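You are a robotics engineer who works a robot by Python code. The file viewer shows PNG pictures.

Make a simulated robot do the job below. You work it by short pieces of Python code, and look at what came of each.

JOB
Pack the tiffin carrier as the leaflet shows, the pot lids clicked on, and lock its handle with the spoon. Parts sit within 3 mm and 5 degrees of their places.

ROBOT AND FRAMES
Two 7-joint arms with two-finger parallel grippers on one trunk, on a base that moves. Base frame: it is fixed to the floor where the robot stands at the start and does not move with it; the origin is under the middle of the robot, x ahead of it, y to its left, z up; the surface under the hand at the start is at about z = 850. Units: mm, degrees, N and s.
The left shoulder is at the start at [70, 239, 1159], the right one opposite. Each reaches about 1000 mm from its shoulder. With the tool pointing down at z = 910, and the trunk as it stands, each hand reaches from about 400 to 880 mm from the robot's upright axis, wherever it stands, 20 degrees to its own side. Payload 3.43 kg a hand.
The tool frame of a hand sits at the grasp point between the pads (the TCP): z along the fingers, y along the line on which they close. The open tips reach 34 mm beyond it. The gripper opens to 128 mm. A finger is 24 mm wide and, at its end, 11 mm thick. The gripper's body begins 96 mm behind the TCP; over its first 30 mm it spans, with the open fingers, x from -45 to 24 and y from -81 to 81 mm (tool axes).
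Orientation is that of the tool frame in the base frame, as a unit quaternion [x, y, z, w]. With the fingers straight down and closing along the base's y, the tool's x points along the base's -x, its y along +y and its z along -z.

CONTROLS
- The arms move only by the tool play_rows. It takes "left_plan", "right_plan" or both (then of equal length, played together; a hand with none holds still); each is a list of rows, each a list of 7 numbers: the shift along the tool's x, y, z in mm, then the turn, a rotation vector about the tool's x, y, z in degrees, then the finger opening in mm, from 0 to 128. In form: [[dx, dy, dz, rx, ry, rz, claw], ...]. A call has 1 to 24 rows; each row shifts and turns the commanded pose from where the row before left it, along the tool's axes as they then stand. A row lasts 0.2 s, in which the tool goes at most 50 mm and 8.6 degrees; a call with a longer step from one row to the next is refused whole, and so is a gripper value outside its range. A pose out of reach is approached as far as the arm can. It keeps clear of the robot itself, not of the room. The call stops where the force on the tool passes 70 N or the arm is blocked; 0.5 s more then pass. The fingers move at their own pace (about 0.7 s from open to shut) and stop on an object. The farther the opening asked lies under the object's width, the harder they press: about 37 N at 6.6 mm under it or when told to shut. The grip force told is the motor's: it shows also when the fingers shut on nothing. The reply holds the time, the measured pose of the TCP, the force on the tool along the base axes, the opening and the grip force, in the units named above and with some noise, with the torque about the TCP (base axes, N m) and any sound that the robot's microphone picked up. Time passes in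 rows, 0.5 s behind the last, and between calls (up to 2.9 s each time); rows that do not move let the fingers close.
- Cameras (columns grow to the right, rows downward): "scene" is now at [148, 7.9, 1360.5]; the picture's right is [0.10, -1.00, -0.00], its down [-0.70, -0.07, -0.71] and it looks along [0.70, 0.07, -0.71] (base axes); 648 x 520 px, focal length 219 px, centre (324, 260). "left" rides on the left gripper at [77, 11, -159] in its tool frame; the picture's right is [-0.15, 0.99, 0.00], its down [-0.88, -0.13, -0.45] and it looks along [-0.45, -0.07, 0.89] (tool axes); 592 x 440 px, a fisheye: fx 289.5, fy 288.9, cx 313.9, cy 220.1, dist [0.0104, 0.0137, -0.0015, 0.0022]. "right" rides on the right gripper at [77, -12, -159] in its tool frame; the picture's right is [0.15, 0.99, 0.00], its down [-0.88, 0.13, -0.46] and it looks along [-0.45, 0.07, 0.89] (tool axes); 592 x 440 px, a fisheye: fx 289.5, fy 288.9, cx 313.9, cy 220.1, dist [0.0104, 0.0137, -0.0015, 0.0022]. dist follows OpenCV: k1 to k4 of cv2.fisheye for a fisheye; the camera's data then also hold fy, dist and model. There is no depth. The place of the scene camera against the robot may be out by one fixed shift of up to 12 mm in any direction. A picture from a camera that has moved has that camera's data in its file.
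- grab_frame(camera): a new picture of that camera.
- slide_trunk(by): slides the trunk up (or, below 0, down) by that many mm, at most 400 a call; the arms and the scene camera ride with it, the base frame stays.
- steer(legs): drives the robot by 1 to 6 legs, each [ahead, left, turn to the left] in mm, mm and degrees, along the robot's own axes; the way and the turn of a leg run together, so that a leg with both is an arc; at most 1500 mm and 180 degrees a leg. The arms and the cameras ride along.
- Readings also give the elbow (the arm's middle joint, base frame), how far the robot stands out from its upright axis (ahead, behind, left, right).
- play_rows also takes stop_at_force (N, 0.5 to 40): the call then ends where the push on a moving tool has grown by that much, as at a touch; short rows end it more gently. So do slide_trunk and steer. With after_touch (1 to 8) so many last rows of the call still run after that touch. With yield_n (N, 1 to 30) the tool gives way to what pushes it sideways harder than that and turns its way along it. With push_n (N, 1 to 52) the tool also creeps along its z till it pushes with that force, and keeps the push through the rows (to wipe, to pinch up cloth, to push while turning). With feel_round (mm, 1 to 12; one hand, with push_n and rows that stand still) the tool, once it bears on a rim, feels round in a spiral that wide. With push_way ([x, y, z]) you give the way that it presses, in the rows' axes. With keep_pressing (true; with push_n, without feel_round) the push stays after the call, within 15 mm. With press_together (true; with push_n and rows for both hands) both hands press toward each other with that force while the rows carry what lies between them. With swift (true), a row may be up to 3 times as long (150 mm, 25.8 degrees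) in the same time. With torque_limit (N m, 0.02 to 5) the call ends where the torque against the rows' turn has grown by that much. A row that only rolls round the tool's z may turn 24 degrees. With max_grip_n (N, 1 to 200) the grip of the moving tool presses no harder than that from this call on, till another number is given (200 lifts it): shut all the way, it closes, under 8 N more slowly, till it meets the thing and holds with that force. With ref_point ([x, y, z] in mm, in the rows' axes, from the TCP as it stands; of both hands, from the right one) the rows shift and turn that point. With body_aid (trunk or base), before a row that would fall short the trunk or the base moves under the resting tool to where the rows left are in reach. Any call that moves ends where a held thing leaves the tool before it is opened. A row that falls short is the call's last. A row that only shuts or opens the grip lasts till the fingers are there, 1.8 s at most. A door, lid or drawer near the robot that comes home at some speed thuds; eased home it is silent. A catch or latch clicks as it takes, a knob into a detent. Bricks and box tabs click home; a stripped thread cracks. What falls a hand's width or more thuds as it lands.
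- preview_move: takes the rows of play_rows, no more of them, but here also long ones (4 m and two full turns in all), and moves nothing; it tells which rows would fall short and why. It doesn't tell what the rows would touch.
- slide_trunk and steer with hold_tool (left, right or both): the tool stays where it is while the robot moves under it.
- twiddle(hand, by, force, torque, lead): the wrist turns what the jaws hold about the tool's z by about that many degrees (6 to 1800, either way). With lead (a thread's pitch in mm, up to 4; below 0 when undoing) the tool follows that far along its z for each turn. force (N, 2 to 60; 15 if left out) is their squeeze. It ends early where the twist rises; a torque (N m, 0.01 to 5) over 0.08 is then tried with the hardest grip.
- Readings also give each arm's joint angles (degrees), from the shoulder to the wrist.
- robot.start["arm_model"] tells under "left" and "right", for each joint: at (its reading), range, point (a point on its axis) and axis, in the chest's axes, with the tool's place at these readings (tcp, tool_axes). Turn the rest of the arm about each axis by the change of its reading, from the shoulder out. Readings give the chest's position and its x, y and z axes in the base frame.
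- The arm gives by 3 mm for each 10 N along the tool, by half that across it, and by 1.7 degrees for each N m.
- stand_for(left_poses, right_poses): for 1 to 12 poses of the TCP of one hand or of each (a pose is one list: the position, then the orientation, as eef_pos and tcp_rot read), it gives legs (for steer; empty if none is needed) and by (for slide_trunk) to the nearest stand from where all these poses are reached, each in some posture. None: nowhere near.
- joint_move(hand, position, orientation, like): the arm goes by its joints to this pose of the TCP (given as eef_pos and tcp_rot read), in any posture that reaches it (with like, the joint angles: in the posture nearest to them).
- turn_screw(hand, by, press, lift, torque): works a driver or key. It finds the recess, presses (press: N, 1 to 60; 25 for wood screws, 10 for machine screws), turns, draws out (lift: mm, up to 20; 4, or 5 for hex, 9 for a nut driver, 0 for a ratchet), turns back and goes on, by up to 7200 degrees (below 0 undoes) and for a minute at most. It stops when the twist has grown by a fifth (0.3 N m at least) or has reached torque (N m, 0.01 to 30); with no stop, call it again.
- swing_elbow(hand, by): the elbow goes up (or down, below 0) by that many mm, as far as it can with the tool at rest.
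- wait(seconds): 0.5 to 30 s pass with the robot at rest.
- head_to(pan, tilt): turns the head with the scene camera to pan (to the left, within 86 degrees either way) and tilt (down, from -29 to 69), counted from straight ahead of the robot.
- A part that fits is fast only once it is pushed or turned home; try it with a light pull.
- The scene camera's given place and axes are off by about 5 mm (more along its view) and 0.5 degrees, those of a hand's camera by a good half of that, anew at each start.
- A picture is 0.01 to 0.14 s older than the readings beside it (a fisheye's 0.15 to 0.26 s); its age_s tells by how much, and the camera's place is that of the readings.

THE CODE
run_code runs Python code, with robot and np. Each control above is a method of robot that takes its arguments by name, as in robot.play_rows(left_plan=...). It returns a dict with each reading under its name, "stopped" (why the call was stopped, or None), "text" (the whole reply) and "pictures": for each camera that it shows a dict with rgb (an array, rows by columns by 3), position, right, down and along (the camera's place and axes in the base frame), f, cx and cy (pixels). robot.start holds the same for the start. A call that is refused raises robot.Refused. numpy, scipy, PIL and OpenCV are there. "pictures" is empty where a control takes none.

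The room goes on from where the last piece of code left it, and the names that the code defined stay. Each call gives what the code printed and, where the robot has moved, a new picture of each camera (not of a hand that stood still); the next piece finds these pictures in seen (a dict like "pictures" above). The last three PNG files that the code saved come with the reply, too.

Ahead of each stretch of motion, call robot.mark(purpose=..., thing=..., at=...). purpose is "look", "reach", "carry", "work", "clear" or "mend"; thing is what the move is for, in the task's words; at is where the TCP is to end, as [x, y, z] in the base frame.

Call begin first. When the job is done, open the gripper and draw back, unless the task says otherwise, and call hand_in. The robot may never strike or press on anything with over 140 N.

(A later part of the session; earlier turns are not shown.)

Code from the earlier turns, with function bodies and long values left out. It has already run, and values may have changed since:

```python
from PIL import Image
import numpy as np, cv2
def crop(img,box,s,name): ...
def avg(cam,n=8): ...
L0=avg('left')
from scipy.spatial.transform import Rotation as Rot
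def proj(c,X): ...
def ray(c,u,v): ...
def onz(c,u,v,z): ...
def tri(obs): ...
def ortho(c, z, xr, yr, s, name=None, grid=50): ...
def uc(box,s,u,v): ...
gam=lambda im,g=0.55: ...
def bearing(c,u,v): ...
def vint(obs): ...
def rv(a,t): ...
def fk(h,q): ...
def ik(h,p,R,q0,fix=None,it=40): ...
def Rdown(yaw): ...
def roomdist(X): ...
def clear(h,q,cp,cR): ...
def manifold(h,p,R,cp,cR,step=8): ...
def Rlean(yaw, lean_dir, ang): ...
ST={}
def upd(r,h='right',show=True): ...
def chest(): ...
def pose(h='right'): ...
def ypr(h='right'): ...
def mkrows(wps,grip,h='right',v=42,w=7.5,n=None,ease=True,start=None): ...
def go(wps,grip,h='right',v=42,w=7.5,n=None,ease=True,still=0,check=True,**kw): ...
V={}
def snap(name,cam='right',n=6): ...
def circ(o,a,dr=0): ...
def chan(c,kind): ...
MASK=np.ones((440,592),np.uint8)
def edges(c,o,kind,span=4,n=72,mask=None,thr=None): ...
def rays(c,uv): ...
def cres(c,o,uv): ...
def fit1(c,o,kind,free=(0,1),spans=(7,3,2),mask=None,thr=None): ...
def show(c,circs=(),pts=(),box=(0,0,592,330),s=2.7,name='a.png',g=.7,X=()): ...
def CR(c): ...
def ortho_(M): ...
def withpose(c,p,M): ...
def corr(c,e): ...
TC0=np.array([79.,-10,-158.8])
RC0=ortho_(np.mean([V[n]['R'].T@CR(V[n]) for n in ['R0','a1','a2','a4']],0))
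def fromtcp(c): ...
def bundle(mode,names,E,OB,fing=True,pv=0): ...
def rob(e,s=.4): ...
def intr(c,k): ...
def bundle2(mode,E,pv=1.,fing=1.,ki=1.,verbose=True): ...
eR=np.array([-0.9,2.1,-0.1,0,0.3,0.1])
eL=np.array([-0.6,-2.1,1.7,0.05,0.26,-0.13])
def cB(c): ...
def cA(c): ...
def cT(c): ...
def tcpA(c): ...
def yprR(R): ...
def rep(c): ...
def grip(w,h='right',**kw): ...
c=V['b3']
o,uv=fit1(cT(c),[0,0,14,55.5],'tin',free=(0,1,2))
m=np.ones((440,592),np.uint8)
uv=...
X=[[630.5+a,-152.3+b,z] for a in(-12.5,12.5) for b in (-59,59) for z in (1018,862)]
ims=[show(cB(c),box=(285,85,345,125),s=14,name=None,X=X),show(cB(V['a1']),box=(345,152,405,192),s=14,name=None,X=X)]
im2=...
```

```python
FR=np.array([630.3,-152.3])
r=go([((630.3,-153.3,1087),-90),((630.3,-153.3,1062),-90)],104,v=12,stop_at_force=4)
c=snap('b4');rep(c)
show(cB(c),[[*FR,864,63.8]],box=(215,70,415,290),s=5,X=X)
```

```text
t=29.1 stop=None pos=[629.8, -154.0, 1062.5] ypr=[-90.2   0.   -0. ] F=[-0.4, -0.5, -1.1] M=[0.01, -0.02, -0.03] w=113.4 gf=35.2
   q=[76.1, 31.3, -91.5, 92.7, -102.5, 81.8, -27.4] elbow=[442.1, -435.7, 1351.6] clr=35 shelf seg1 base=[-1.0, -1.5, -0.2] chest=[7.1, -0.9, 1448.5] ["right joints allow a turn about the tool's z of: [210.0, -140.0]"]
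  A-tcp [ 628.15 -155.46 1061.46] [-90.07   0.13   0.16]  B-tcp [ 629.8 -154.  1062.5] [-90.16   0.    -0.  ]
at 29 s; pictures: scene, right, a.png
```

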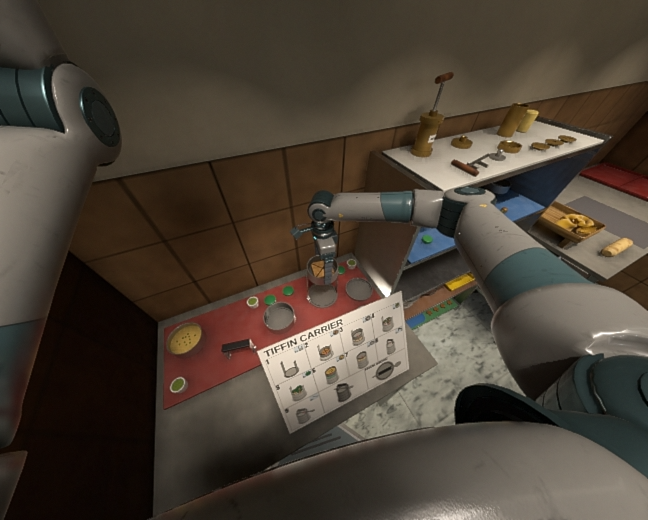

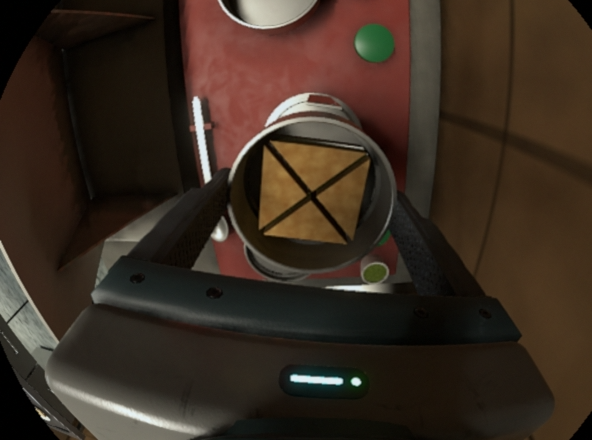

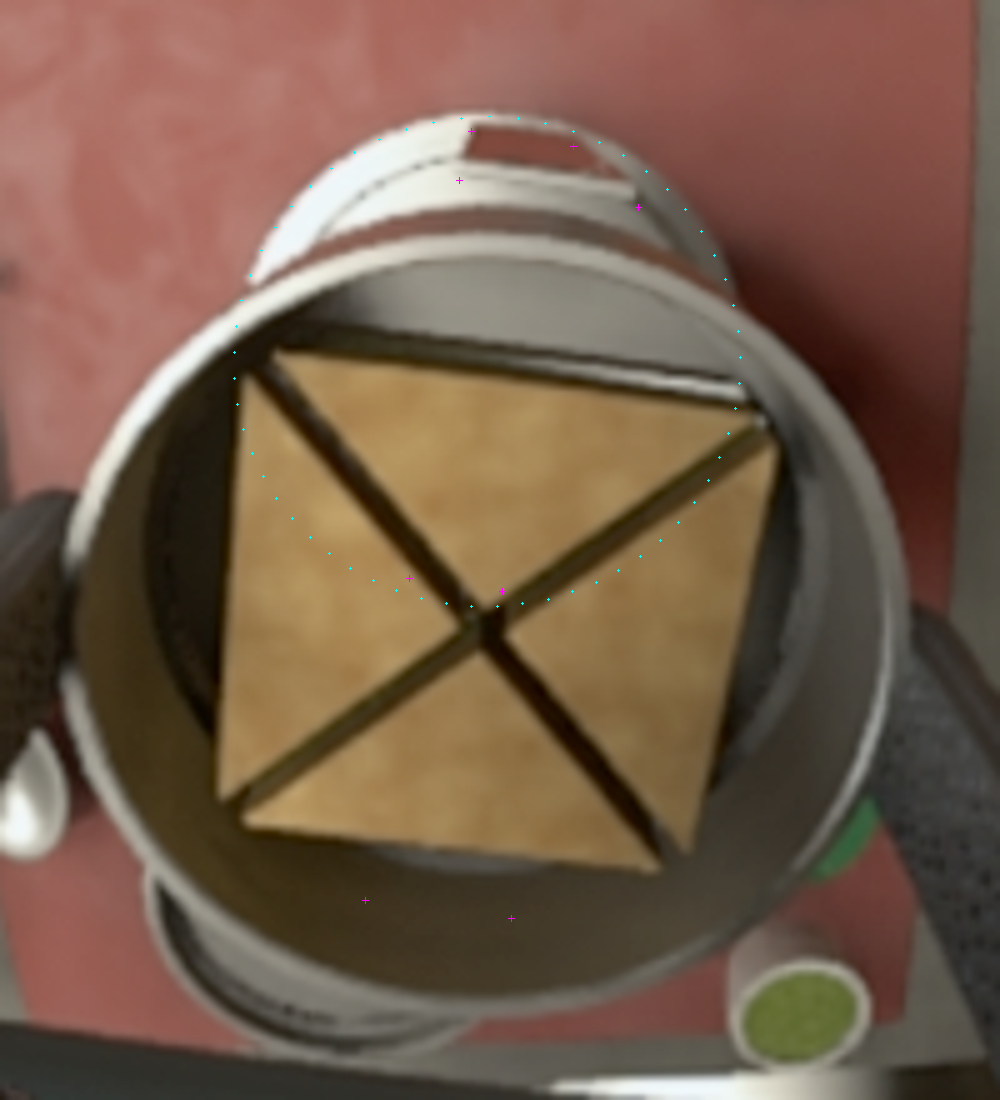

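```python
FR=np.array([630.2,-151.8])
r=go([((630.2,-152.8,1040),-90),((630.2,-152.8,942),-90)],104,v=20)
c=snap('b5');rep(c)
q,uv=fit1(cB(c),[*FR,864,63.8],'edge',mask=m);print(q,len(uv))
X=[[FR[0]+a,FR[1]+b,z] for a in(-12.5,12.5) for b in (-60.5,60.5) for z in (1018,862)]
show(cB(c),[[*FR,864,63.8]],box=(200,70,430,300),s=5,X=X)
```

```text
t=31.0 stop=None pos=[629.1, -153.4, 938.2] ypr=[-90.2   0.   -0. ] F=[0.0, 0.5, -3.1] M=[0.02, 0.02, 0.02] w=113.4 gf=34.9
   q=[66.7, 27.4, -94.5, 82.4, -109.3, 72.5, -31.2] elbow=[432.6, -406.4, 1290.1] clr=55 shelf seg1 base=[-1.0, -1.5, -0.2] chest=[7.1, -0.8, 1448.5] ["right joints allow a turn about the tool's z of: [240.0, -140.0]"]
  A-tcp [ 628.23 -152.51  940.02] [-90.1    0.12   0.11]  B-tcp [ 629.1 -153.4  938.2] [-90.16   0.    -0.  ]
[ 630.75 -152.82  864.     63.8 ] 15
at 31 s; pictures: scene, right, a.png
```

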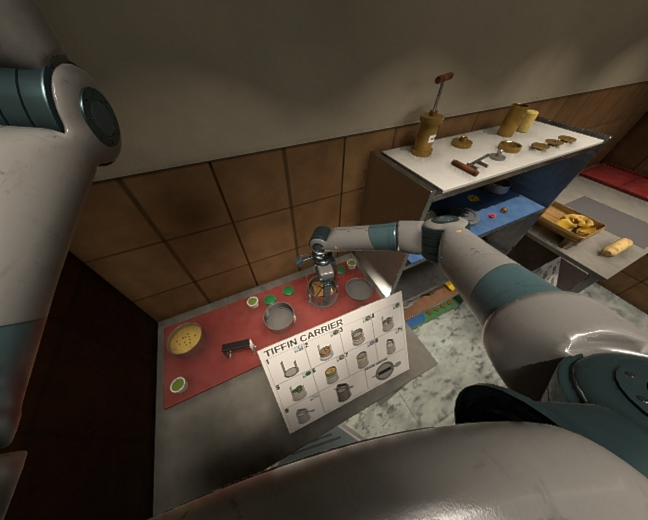

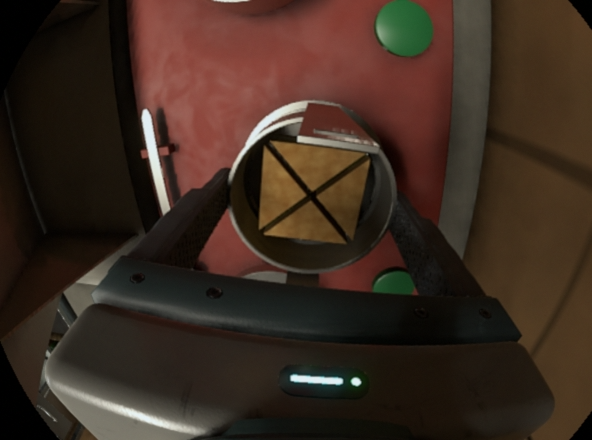

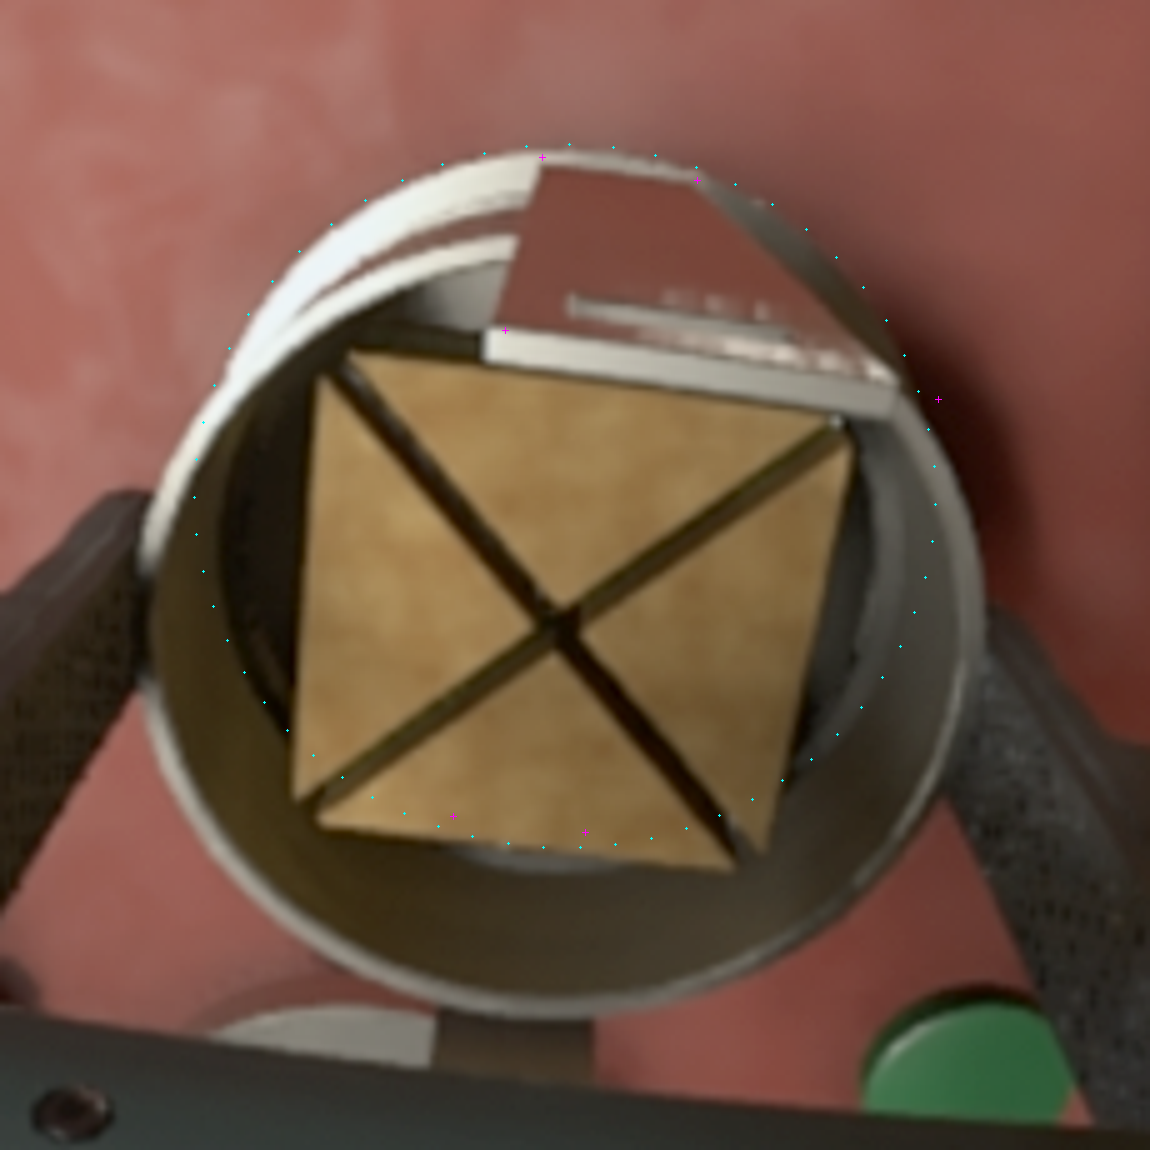

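```python
r=go([((630.0,-153.5,932),-90),((630.0,-153.5,916),-90)],104,v=2.5,stop_at_force=5)
c=snap('b6');rep(c)
q,uv=fit1(cB(c),[*FR,864,63.8],'edge',mask=m);print(q,len(uv))
o,uv=fit1(cT(c),[0,0,14,55.5],'tin',free=(0,1,2));print('tin in tool',o,len(uv))
show(cB(c),[[*FR,864,63.8]],box=(200,70,430,300),s=5,X=X)
```

```text
t=33.3 stop=stopped in row 9 (right hand): the force on the tool changed by as much as was asked; the commanded pose now lies on the row's line, as far along as the tool got pos=[629.8, -151.9, 922.7] ypr=[-89.8   0.1   0.1] F=[0.7, -0.3, -0.9] M=[-0.02, 0.04, 0.0] w=113.4 gf=34.8
   q=[65.6, 26.7, -94.9, 80.4, -110.0, 71.2, -32.1] elbow=[431.5, -402.8, 1281.4] clr=58 shelf seg1 base=[-1.0, -1.5, -0.2] chest=[7.3, -0.7, 1448.4] ["right joints allow a turn about the tool's z of: [240.0, -140.0]", "stopped in row 9 (right hand): the force on the tool changed by as much as was asked; the commanded pose now lies on the row's line, as far along as the tool got"]
  A-tcp [ 628.36 -153.38  924.43] [-89.89   0.14  -0.04]  B-tcp [ 629.8 -151.9  922.7] [-89.84   0.08   0.08]
[ 630.4  -151.82  864.     63.8 ] 14
tin in tool [-0.24 -0.49 15.91 55.5 ] 53
at 33 s; pictures: scene, right, a.png
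```

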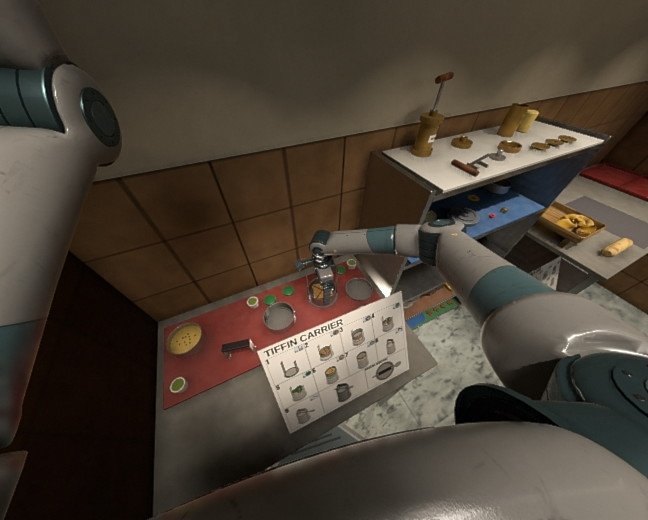

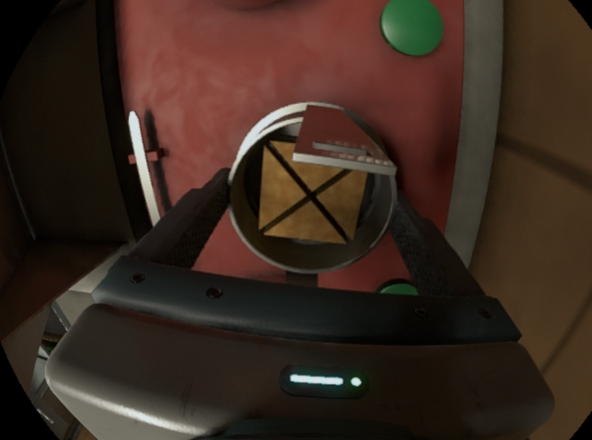

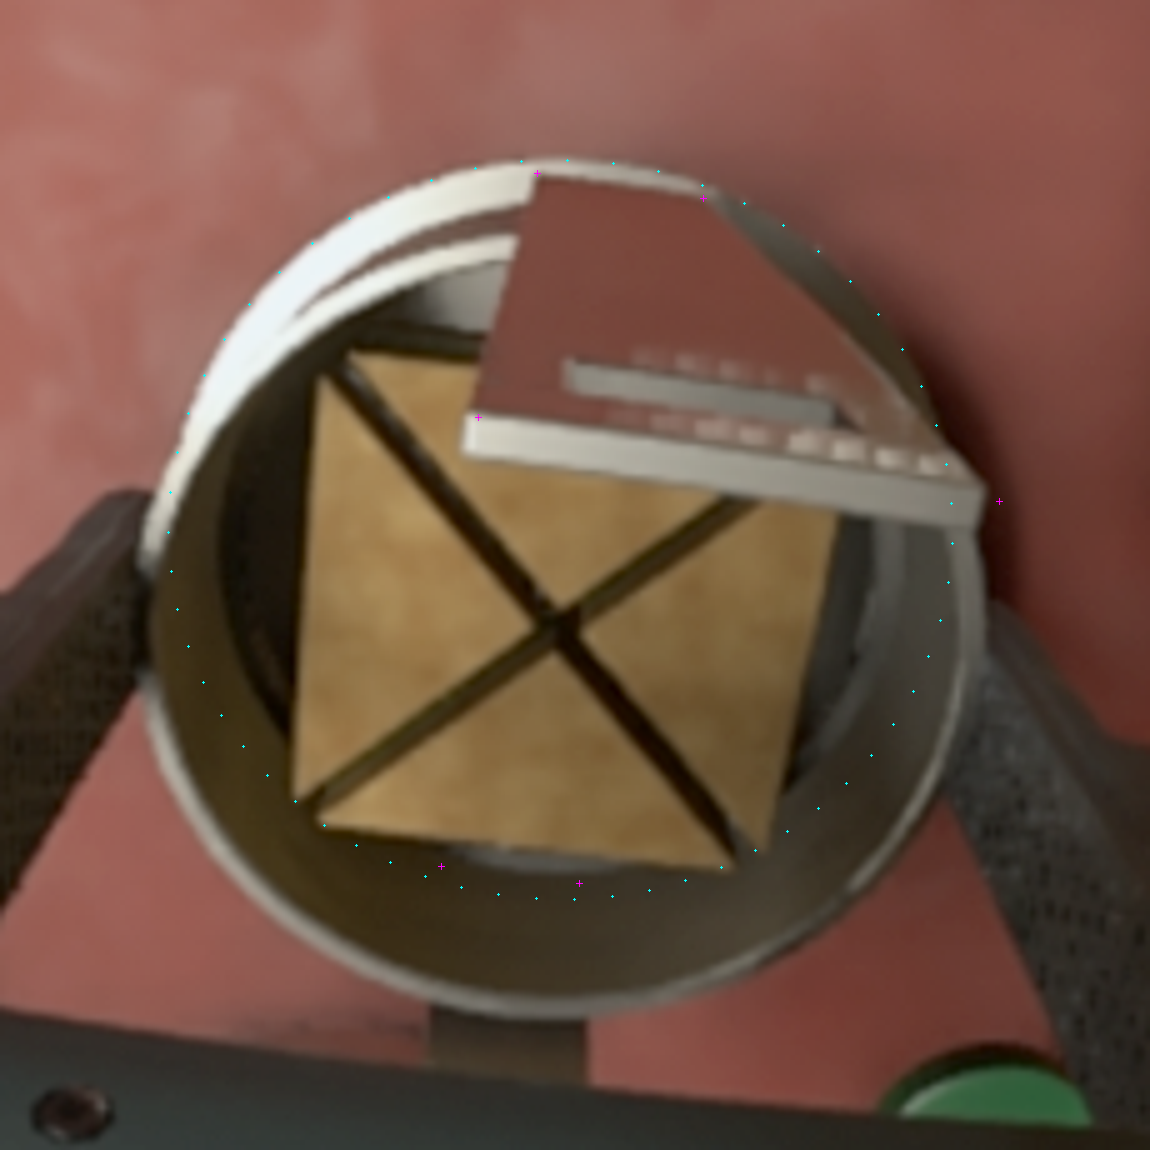

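```python
def upd(r,h='right',show=True):
    ST.update({k:v for k,v in r.items() if k!='pictures'})
    if show:
        cp,cR=chest(); c=clear(h,ST[h+'_joint angles'],cp,cR)
        known=('time_s','left_','right_','trunk travel','robot x','stands out','chest','head pan','right joints allow','left joints allow','stopped in row')
        extra=[l for l in r['text'].split('\n') if not l.startswith(known)]
        print(f"t={ST['time_s']} stop={str(r['stopped'])[:90]} pos={ST[h+'_eef_pos']} ypr={ypr(h)} F={ST[h+'_force']} Fm={r.get(h+'_mean force')} M={ST[h+'_moment']} w={ST[h+'_grip_width']} gf={ST[h+'_gripper_force']}\n   q={ST[h+'_joint angles']} elbow={ST[h+'_elbow']} clr={c[0]:.0f} {c[1]} seg{c[2]} base={ST['robot x, y, heading']} chest={ST['chest position']}",extra)
    return r
robot.mark(purpose="clear",thing="roti tin",at=[630,-152,980])
r=grip(128)
robot.mark(purpose="reach",thing="empty tin",at=[557,33,920])
r=go([((630,-150,975),-90),((615,-75,1000),-90)],128,v=32)
c=snap('c1');rep(c)
o,uv=fit1(cB(c),[630,-152,908.5,55.5],'tin',free=(0,1,2),mask=MASK);print('roti',o,len(uv))
q,uv2=fit1(cB(c),[*FR,864,63.8],'edge',mask=MASK);print(q,len(uv2))
show(cB(c),[o,q],[uv,uv2],X=X)
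r=go([((562,22,985),-90),((557,33,950),-90)],128,v=32)
c=snap('c2');rep(c)
o,uv=fit1(cB(c),[557,33,905.5,55.5],'tin',free=(0,1),mask=MASK);print('tin',o,len(uv))
show(cB(c),[o],[uv],name='b.png')
```

```text
t=33.9 stop=None pos=[630.5, -152.8, 923.5] ypr=[-89.8   0.1   0.1] F=[-0.5, 0.5, 0.1] Fm=[0.02, -0.11, -0.36] M=[-0.01, 0.0, 0.0] w=127.9 gf=0.2
   q=[65.5, 26.7, -94.8, 80.2, -109.9, 71.1, -32.4] elbow=[431.5, -402.8, 1281.4] clr=58 shelf seg1 base=[-1.0, -1.5, -0.2] chest=[6.8, -0.7, 1448.5] []
t=35.7 stop=None pos=[612.8, -74.0, 1000.5] ypr=[-89.8   0.1   0.1] F=[0.6, -0.3, 0.5] Fm=None M=[0.03, -0.03, 0.02] w=127.9 gf=0.1
   q=[70.7, 21.7, -93.0, 87.8, -108.1, 79.4, -21.9] elbow=[458.0, -366.9, 1311.9] clr=70 shelf seg1 base=[-1.0, -1.5, -0.2] chest=[6.8, -0.5, 1448.5] []
  A-tcp [611.33 -75.84 999.66] [-89.84   0.1    0.01]  B-tcp [ 612.8  -74.  1000.5] [-89.84   0.08   0.08]
roti [ 629.39 -151.97  908.04   55.5 ] 53
[ 629.84 -151.59  864.     63.8 ] 35
t=38.0 stop=None pos=[558.0, 34.3, 948.8] ypr=[-89.8   0.1   0.1] F=[0.3, 0.5, 0.1] Fm=None M=[0.01, -0.01, -0.03] w=127.9 gf=0.0
   q=[65.5, 9.8, -95.8, 84.4, -113.8, 78.3, -11.9] elbow=[456.8, -277.5, 1272.0] clr=92 leaflet seg1 base=[-1.0, -1.5, -0.2] chest=[6.2, 0.2, 1447.5] []
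  A-tcp [557.33  33.13 949.2 ] [-89.8    0.02  -0.  ]  B-tcp [558.   34.3 948.8] [-89.84   0.08   0.08]
tin [555.76  33.67 905.5   55.5 ] 58
at 38 s; pictures: scene, right, a.png, b.png
```

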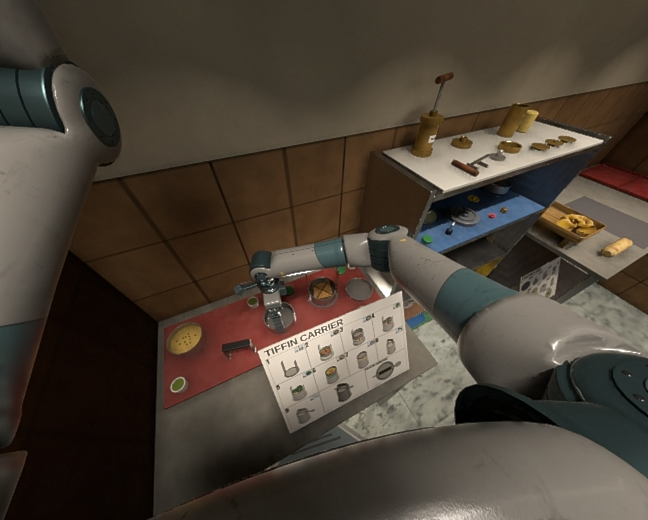

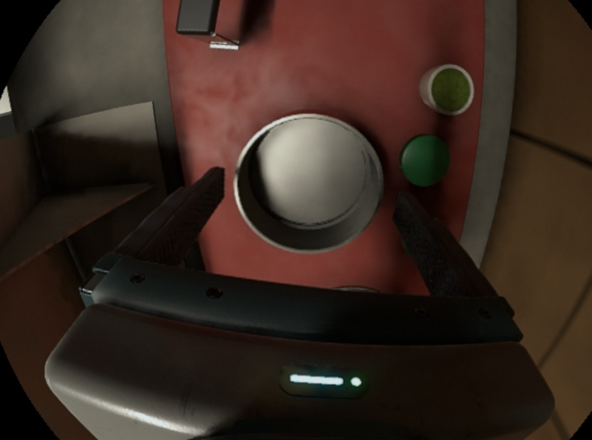

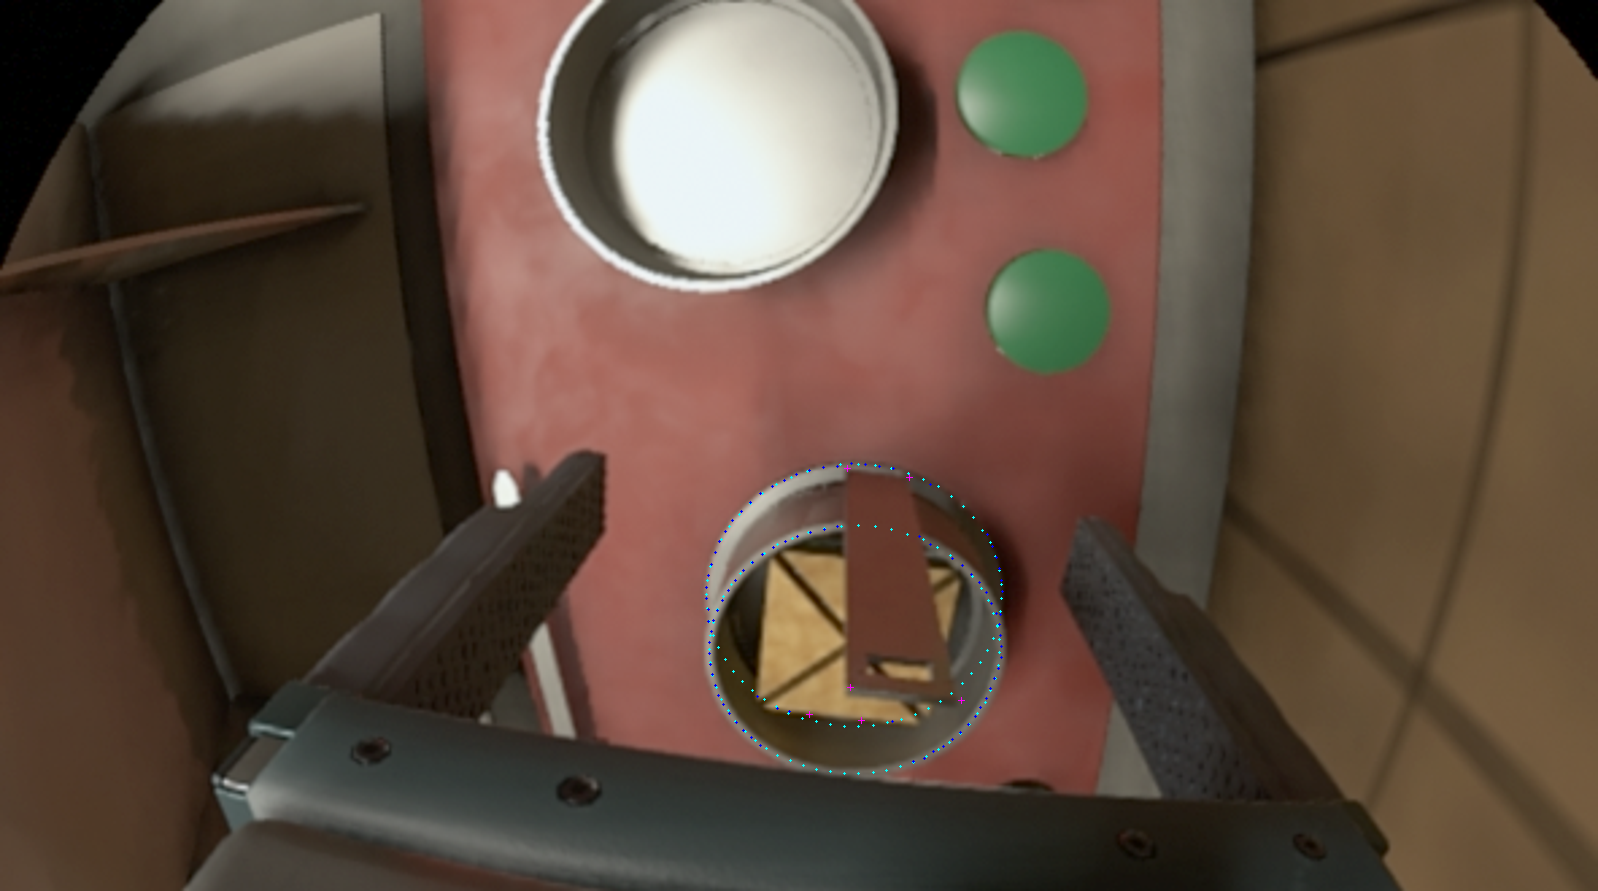

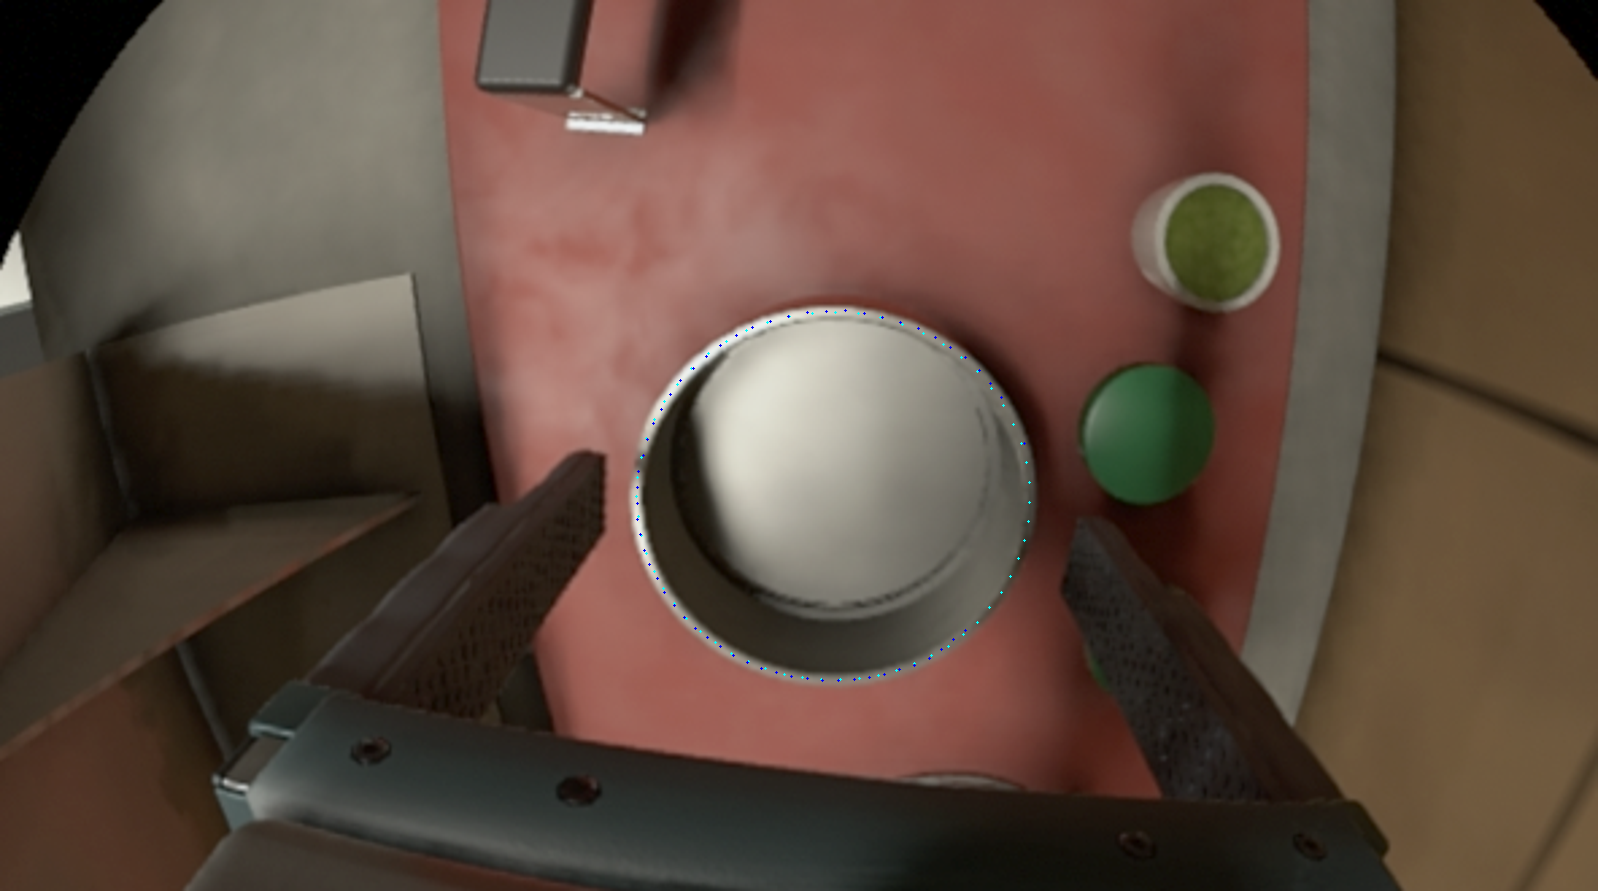

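```python
r=go([((556.2,33.5,920),-90)],128,v=16)
r=grip(104); assert 108<ST['right_grip_width']<118
zpick=ST['right_eef_pos'][2]
c=snap('c3')
o,uv=fit1(cT(c),[0,0,zpick-905.5,55.5],'tin',free=(0,1));print('tin in tool',o,len(uv)); ot=o
print('ref roti', fit1(cT(V['b6']),[0,0,14.6,55.5],'tin',free=(0,1))[0])
robot.mark(purpose="carry",thing="empty tin",at=[630,-152,966])
r=go([((558,32,1000),-90),((590,-10,1098),-90),((628.5,-152.5,1098),-90)],104,v=36,still=1)
c=snap('c4');rep(c)
for n,k,oo in (('base','edge',[*FR,864,63.8]),('lid2','lid',[683.5,-15.7,867,24.2])):
    q,uv=fit1(cB(c),oo,k,mask=m);print(n,q,len(uv))
show(cB(c),[[*FR,864,63.8],[629.6,-152,908.3,55.5]],box=(215,70,415,290),s=5,X=X)
```

```text
t=38.9 stop=None pos=[559.3, 30.5, 920.4] ypr=[-90.2  -0.4  -0.1] F=[0.2, 0.6, -1.0] Fm=None M=[0.0, -0.02, 0.0] w=127.9 gf=0.1
   q=[63.5, 9.3, -96.9, 81.6, -115.6, 76.0, -12.5] elbow=[451.5, -277.5, 1252.9] clr=74 leaflet seg1 base=[-1.0, -1.5, -0.2] chest=[6.3, 0.2, 1447.5] []
t=39.5 stop=None pos=[559.2, 30.5, 920.4] ypr=[-90.3  -0.4  -0.1] F=[-0.5, -0.4, -0.2] Fm=[-0.29, -0.45, 0.14] M=[-0.02, 0.06, 0.04] w=112.9 gf=34.0
   q=[63.4, 9.2, -96.9, 81.5, -115.5, 76.0, -12.6] elbow=[451.0, -276.1, 1253.1] clr=73 leaflet seg1 base=[-1.0, -1.5, -0.2] chest=[6.0, 0.1, 1447.5] []
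tin in tool [ 2.29 -0.06 14.9  55.5 ] 39
ref roti [ 0.34 -0.24 14.6  55.5 ]
t=43.1 stop=None pos=[625.6, -150.7, 1097.3] ypr=[-89.7  -0.1   0.2] F=[-0.3, 0.9, -1.5] Fm=None M=[-0.04, 0.01, 0.01] w=112.9 gf=33.2
   q=[77.0, 31.6, -87.9, 95.0, -101.6, 86.1, -26.7] elbow=[440.6, -433.6, 1363.9] clr=37 shelf seg1 base=[-1.0, -1.5, -0.2] chest=[6.6, -1.7, 1448.0] []
  A-tcp [ 624.34 -148.94 1096.32] [-89.76   0.14   0.26]  B-tcp [ 625.6 -150.7 1097.3] [-89.68  -0.08   0.24]
base [ 630.12 -150.52  864.     63.8 ] 18
lid2 [682.7  -14.21 867.    24.2 ] 72
at 43 s; pictures: scene, right, a.png
```

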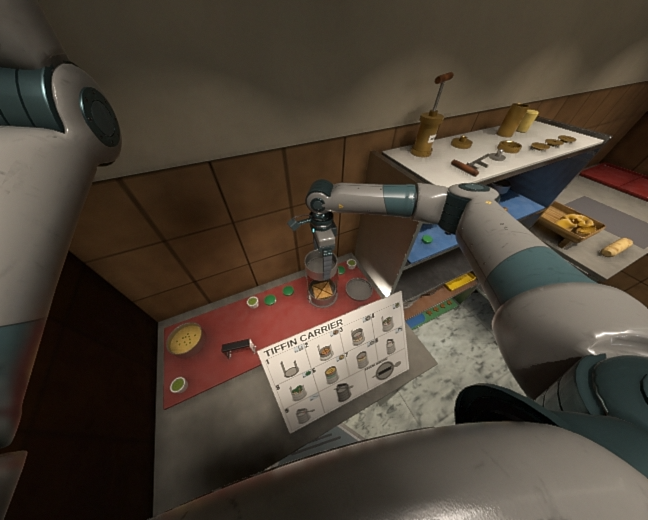

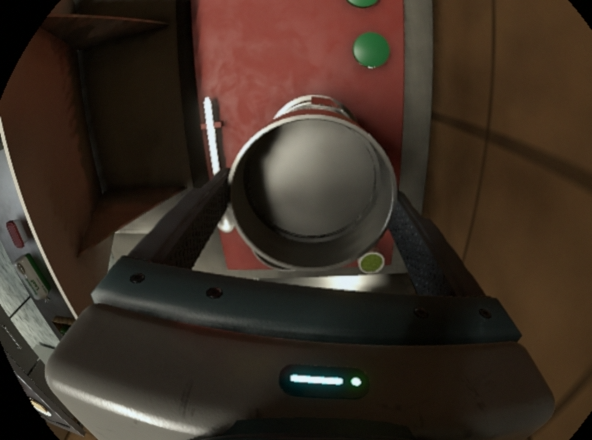

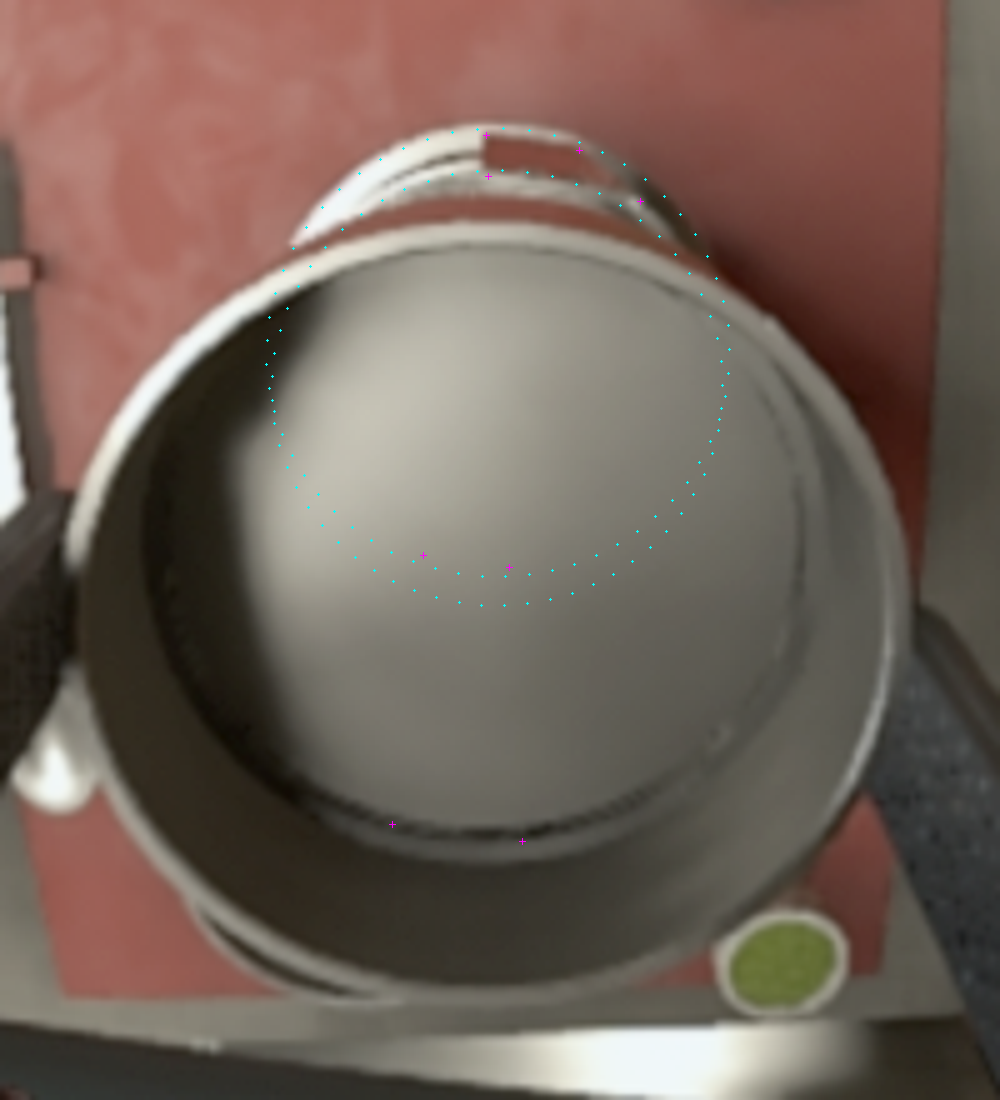

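```python
CMD={'right':(np.array([625.8,-151.6,1097.6]),Rdown(-89.9))}
def go(wps,grip,h='right',v=42,w=7.5,n=None,ease=True,still=0,check=True,**kw):
    if h not in CMD or CMD[h] is None: CMD[h]=pose(h)
    rows=mkrows(wps,grip,h,v,w,n,ease,start=CMD[h])+[[0,0,0,0,0,0,grip]]*still
    if check:
        t=robot.preview_move(**{h+'_plan':rows[:24]})['text']
        if 'every row is in reach' not in t: print('PREVIEW:',t); raise RuntimeError('not in reach')
    for i in range(0,len(rows),24):
        r=upd(robot.play_rows(**{h+'_plan':rows[i:i+24]},**kw),h)
        p,R=CMD[h];tr=[(p,R)]
        for a in rows[i:i+24]:
            p=p+R@np.array(a[:3]);R=R@Rot.from_rotvec(np.radians(a[3:6])).as_matrix();tr.append((p,R))
        pm,Rm=pose(h)
        if r['stopped']:
            best=None
            for (a,Ra),(b,Rb) in zip(tr[:-1],tr[1:]):
                d=b-a;s=np.clip((pm-a)@d/max(d@d,1e-9),0,1);x=a+s*d
                if best is None or np.linalg.norm(x-pm)<best[0]: best=(np.linalg.norm(x-pm),x,Ra if s<.5 else Rb)
            p,R=best[1:]
        dR=Rot.from_matrix(Rm@R.T).as_rotvec()
        k=1. if (np.linalg.norm(pm-p)>6 or np.degrees(np.linalg.norm(dR))>2) else .25
        CMD[h]=(p+k*(pm-p),Rot.from_rotvec(k*dR).as_matrix()@R)
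        if r['stopped']: break
    return r
r=go([((629.6,-153.9,1087),-90),((629.6,-153.9,1062),-90)],104,v=12,stop_at_force=4)
if not r['stopped']:
    r=go([((629.6,-153.9,984),-90)],104,v=20,still=1)
c=snap('c5');rep(c)
m=np.ones((440,592),np.uint8);cv2.fillPoly(m,[proj(cT(c),circ([2,0,14,62],np.linspace(0,6.3,50))).astype(np.int32)],0)
for n,k,oo in (('base','edge',[*FR,864,63.8]),('lid2','lid',[683.2,-15.7,867,24.2])):
    q,uv=fit1(cB(c),oo,k,mask=m);print(n,q,len(uv))
show(cB(c),[[*FR,864,63.8],[629.6,-152,908.3,55.5]],box=(215,70,415,290),s=5,X=X)
```

```text
t=45.1 stop=stopped in row 4 (right hand): the force on the tool changed by as much as was asked; the  pos=[630.9, -151.9, 1071.2] ypr=[-89.7   0.    0.2] F=[0.1, 0.1, -0.5] Fm=None M=[-0.05, -0.01, 0.02] w=112.9 gf=33.7
   q=[75.2, 31.2, -88.6, 92.9, -103.1, 84.3, -28.0] elbow=[444.3, -432.5, 1352.2] clr=35 shelf seg1 base=[-1.0, -1.5, -0.2] chest=[7.0, -1.6, 1448.0] []
  A-tcp [ 629.18 -153.32 1072.2 ] [-89.82   0.17   0.2 ]  B-tcp [ 630.9 -151.9 1071.2] [-89.68   0.     0.16]
base [ 631.39 -150.53  864.     63.8 ] 16
lid2 [683.46 -14.59 867.    24.2 ] 72
at 45 s; pictures: scene, right, a.png
```

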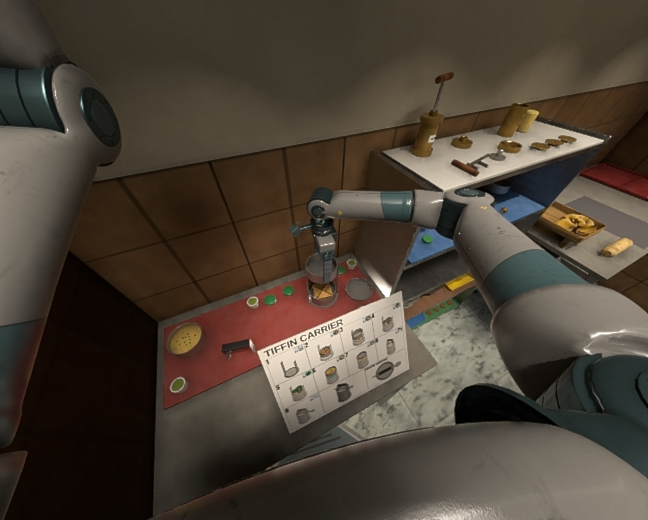

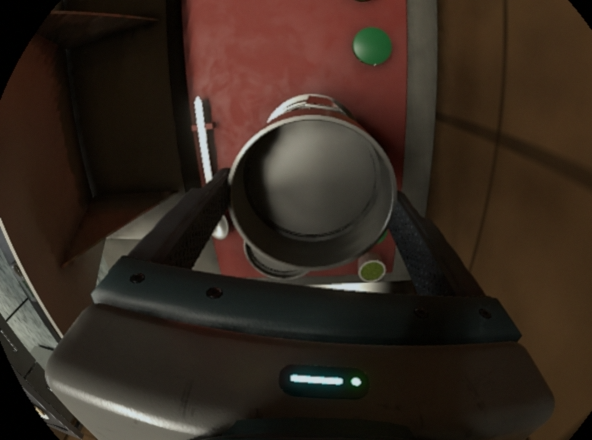

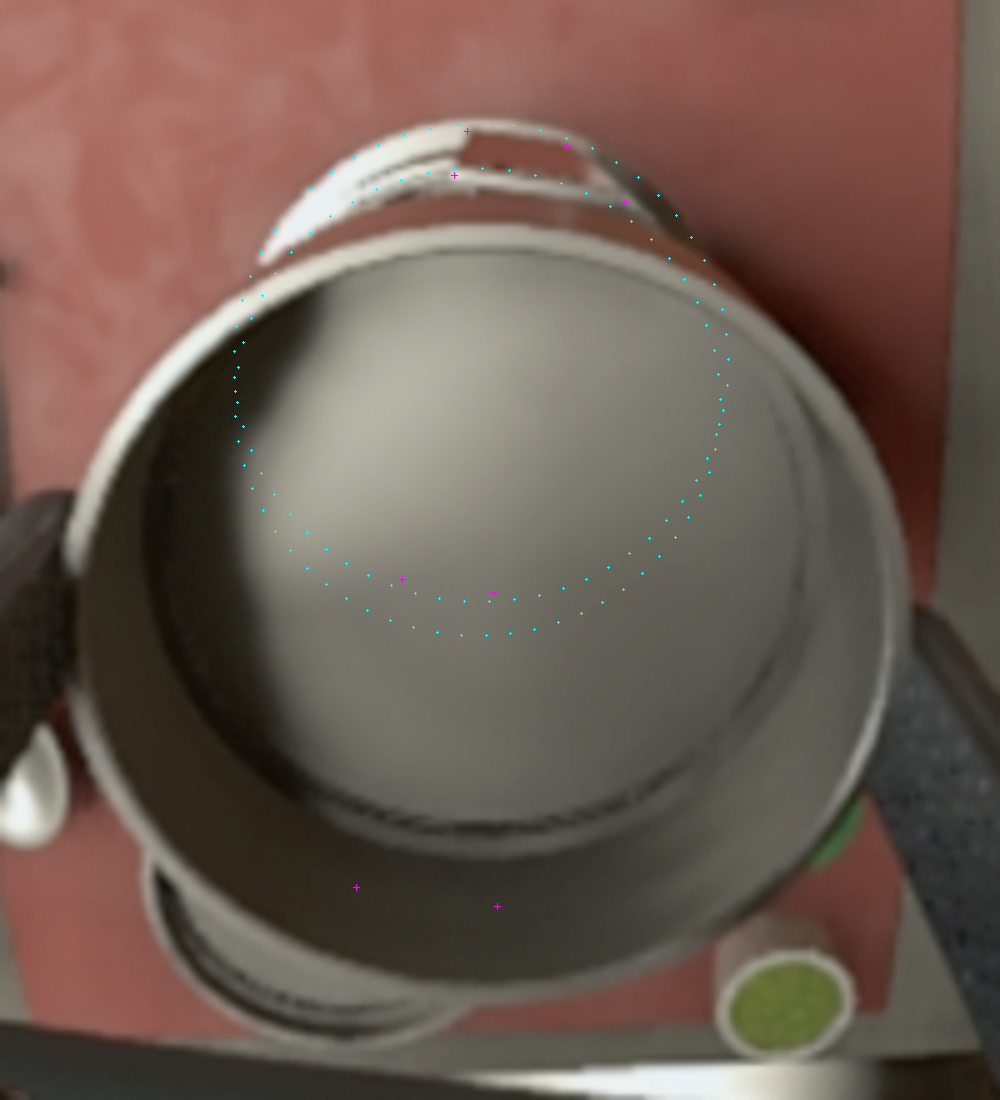

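```python
for v in ('c3','c4','c5'):
    c=V[v];print(v,fit1(cT(c),[2,0,14.9,55.5],'tin',free=(0,1,2),spans=(3,2))[0],fit1(cT(c),[2,0,60,50],'dark',free=(0,1,3),spans=(4,2),thr=1)[0])
ims=[show(cT(V[v]),box=(270,85,360,280),s=5.5,name=None,g=1.1) for v in ('c3','c4','c5')]
Image.fromarray(np.hstack(ims)).save('a.png')
```

```text
c3 [ 2.92  0.48 13.56 55.5 ] [ 0.03  0.45 60.   51.61]
c4 [ 2.77  0.46 13.51 55.5 ] [ 0.17  0.53 60.   51.24]
c5 [ 1.98 -0.72 16.33 55.5 ] [ 0.76  0.9  60.   50.99]
at 45 s; pictures: a.png
```

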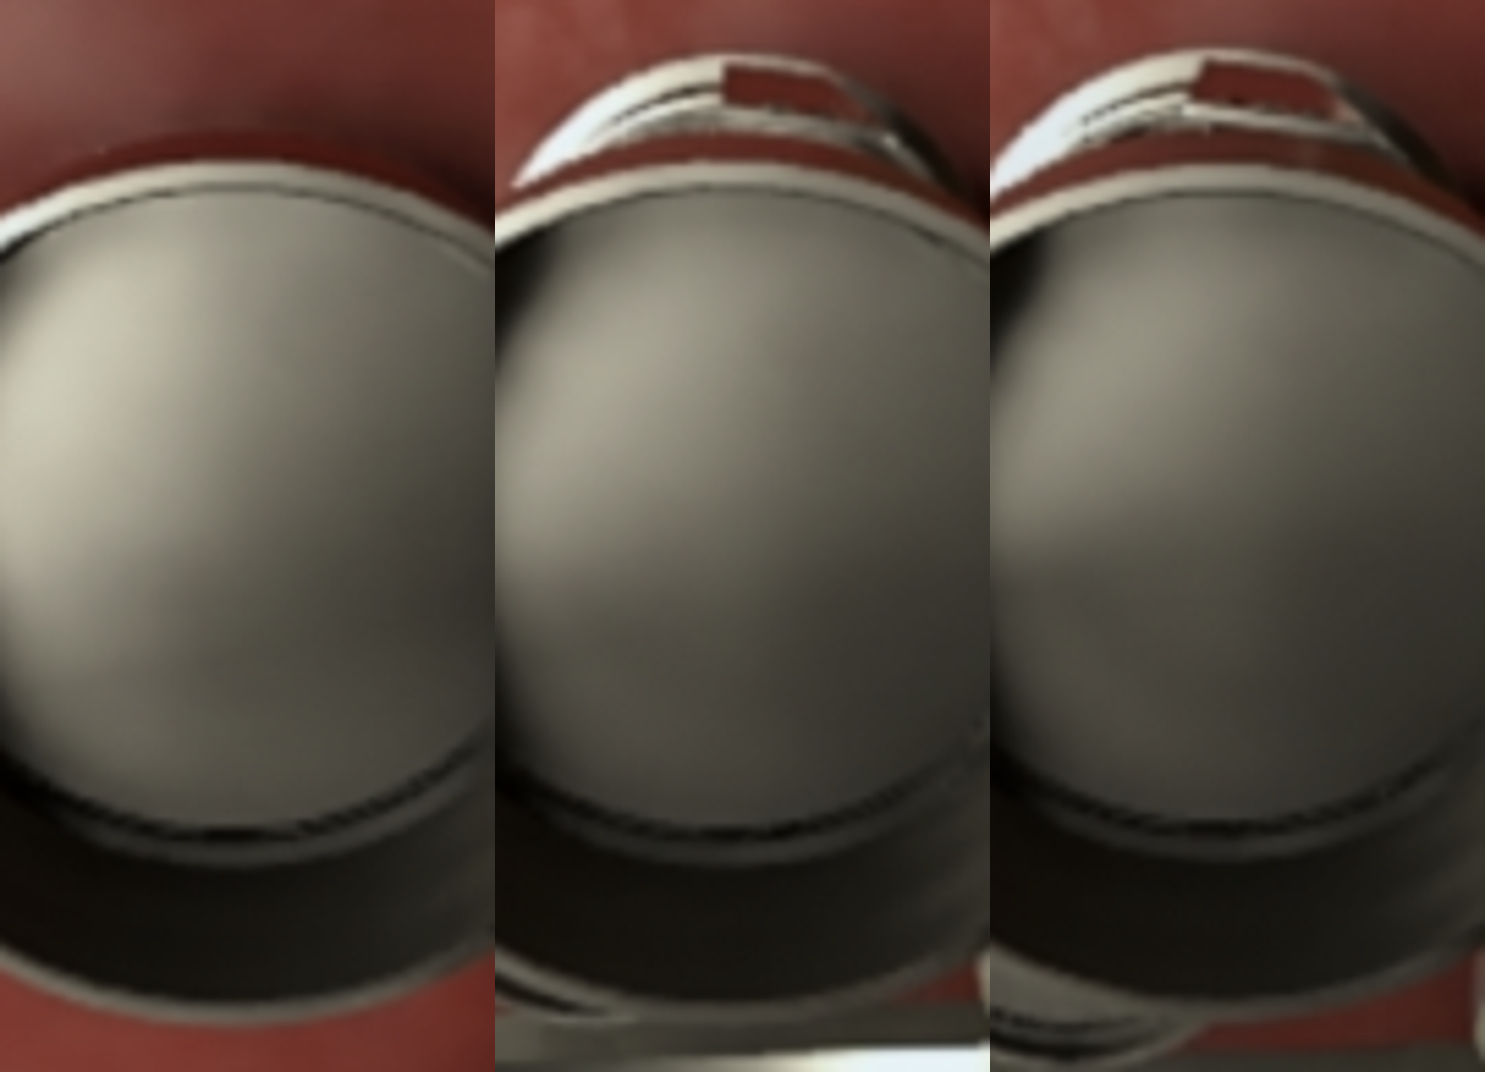

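```python
Rt=rv([1,0,0],np.radians(-1.7))@Rdown(-90)
print(CMD['right'][0])
p=CMD['right'][0]
r=go([(p+[-0.3,-1.0,0.5],Rt),(p+[-0.3,-1.0,-16],Rt)],104,v=4,w=.9,stop_at_force=4)
c=snap('c6')
show(cB(c),[[*FR,864,63.8],[629.6,-152,908.3,55.5]],box=(215,70,415,290),s=5,X=X)
print(fit1(cB(c),[683.2,-15.7,867,24.2],'lid')[0])
```

```text
[ 629.92 -153.4  1071.2 ]
t=47.6 stop=None pos=[630.3, -153.7, 1057.1] ypr=[-90.2   0.2  -1.7] F=[0.6, -0.4, -0.7] Fm=None M=[-0.02, 0.01, 0.0] w=112.9 gf=33.2
   q=[74.5, 30.2, -89.7, 91.8, -104.6, 84.4, -27.5] elbow=[442.3, -428.7, 1344.2] clr=39 shelf seg1 base=[-1.0, -1.5, -0.2] chest=[6.5, -1.9, 1448.0] []
[683.   -16.03 867.    24.2 ]
at 48 s; pictures: scene, right, a.png
```

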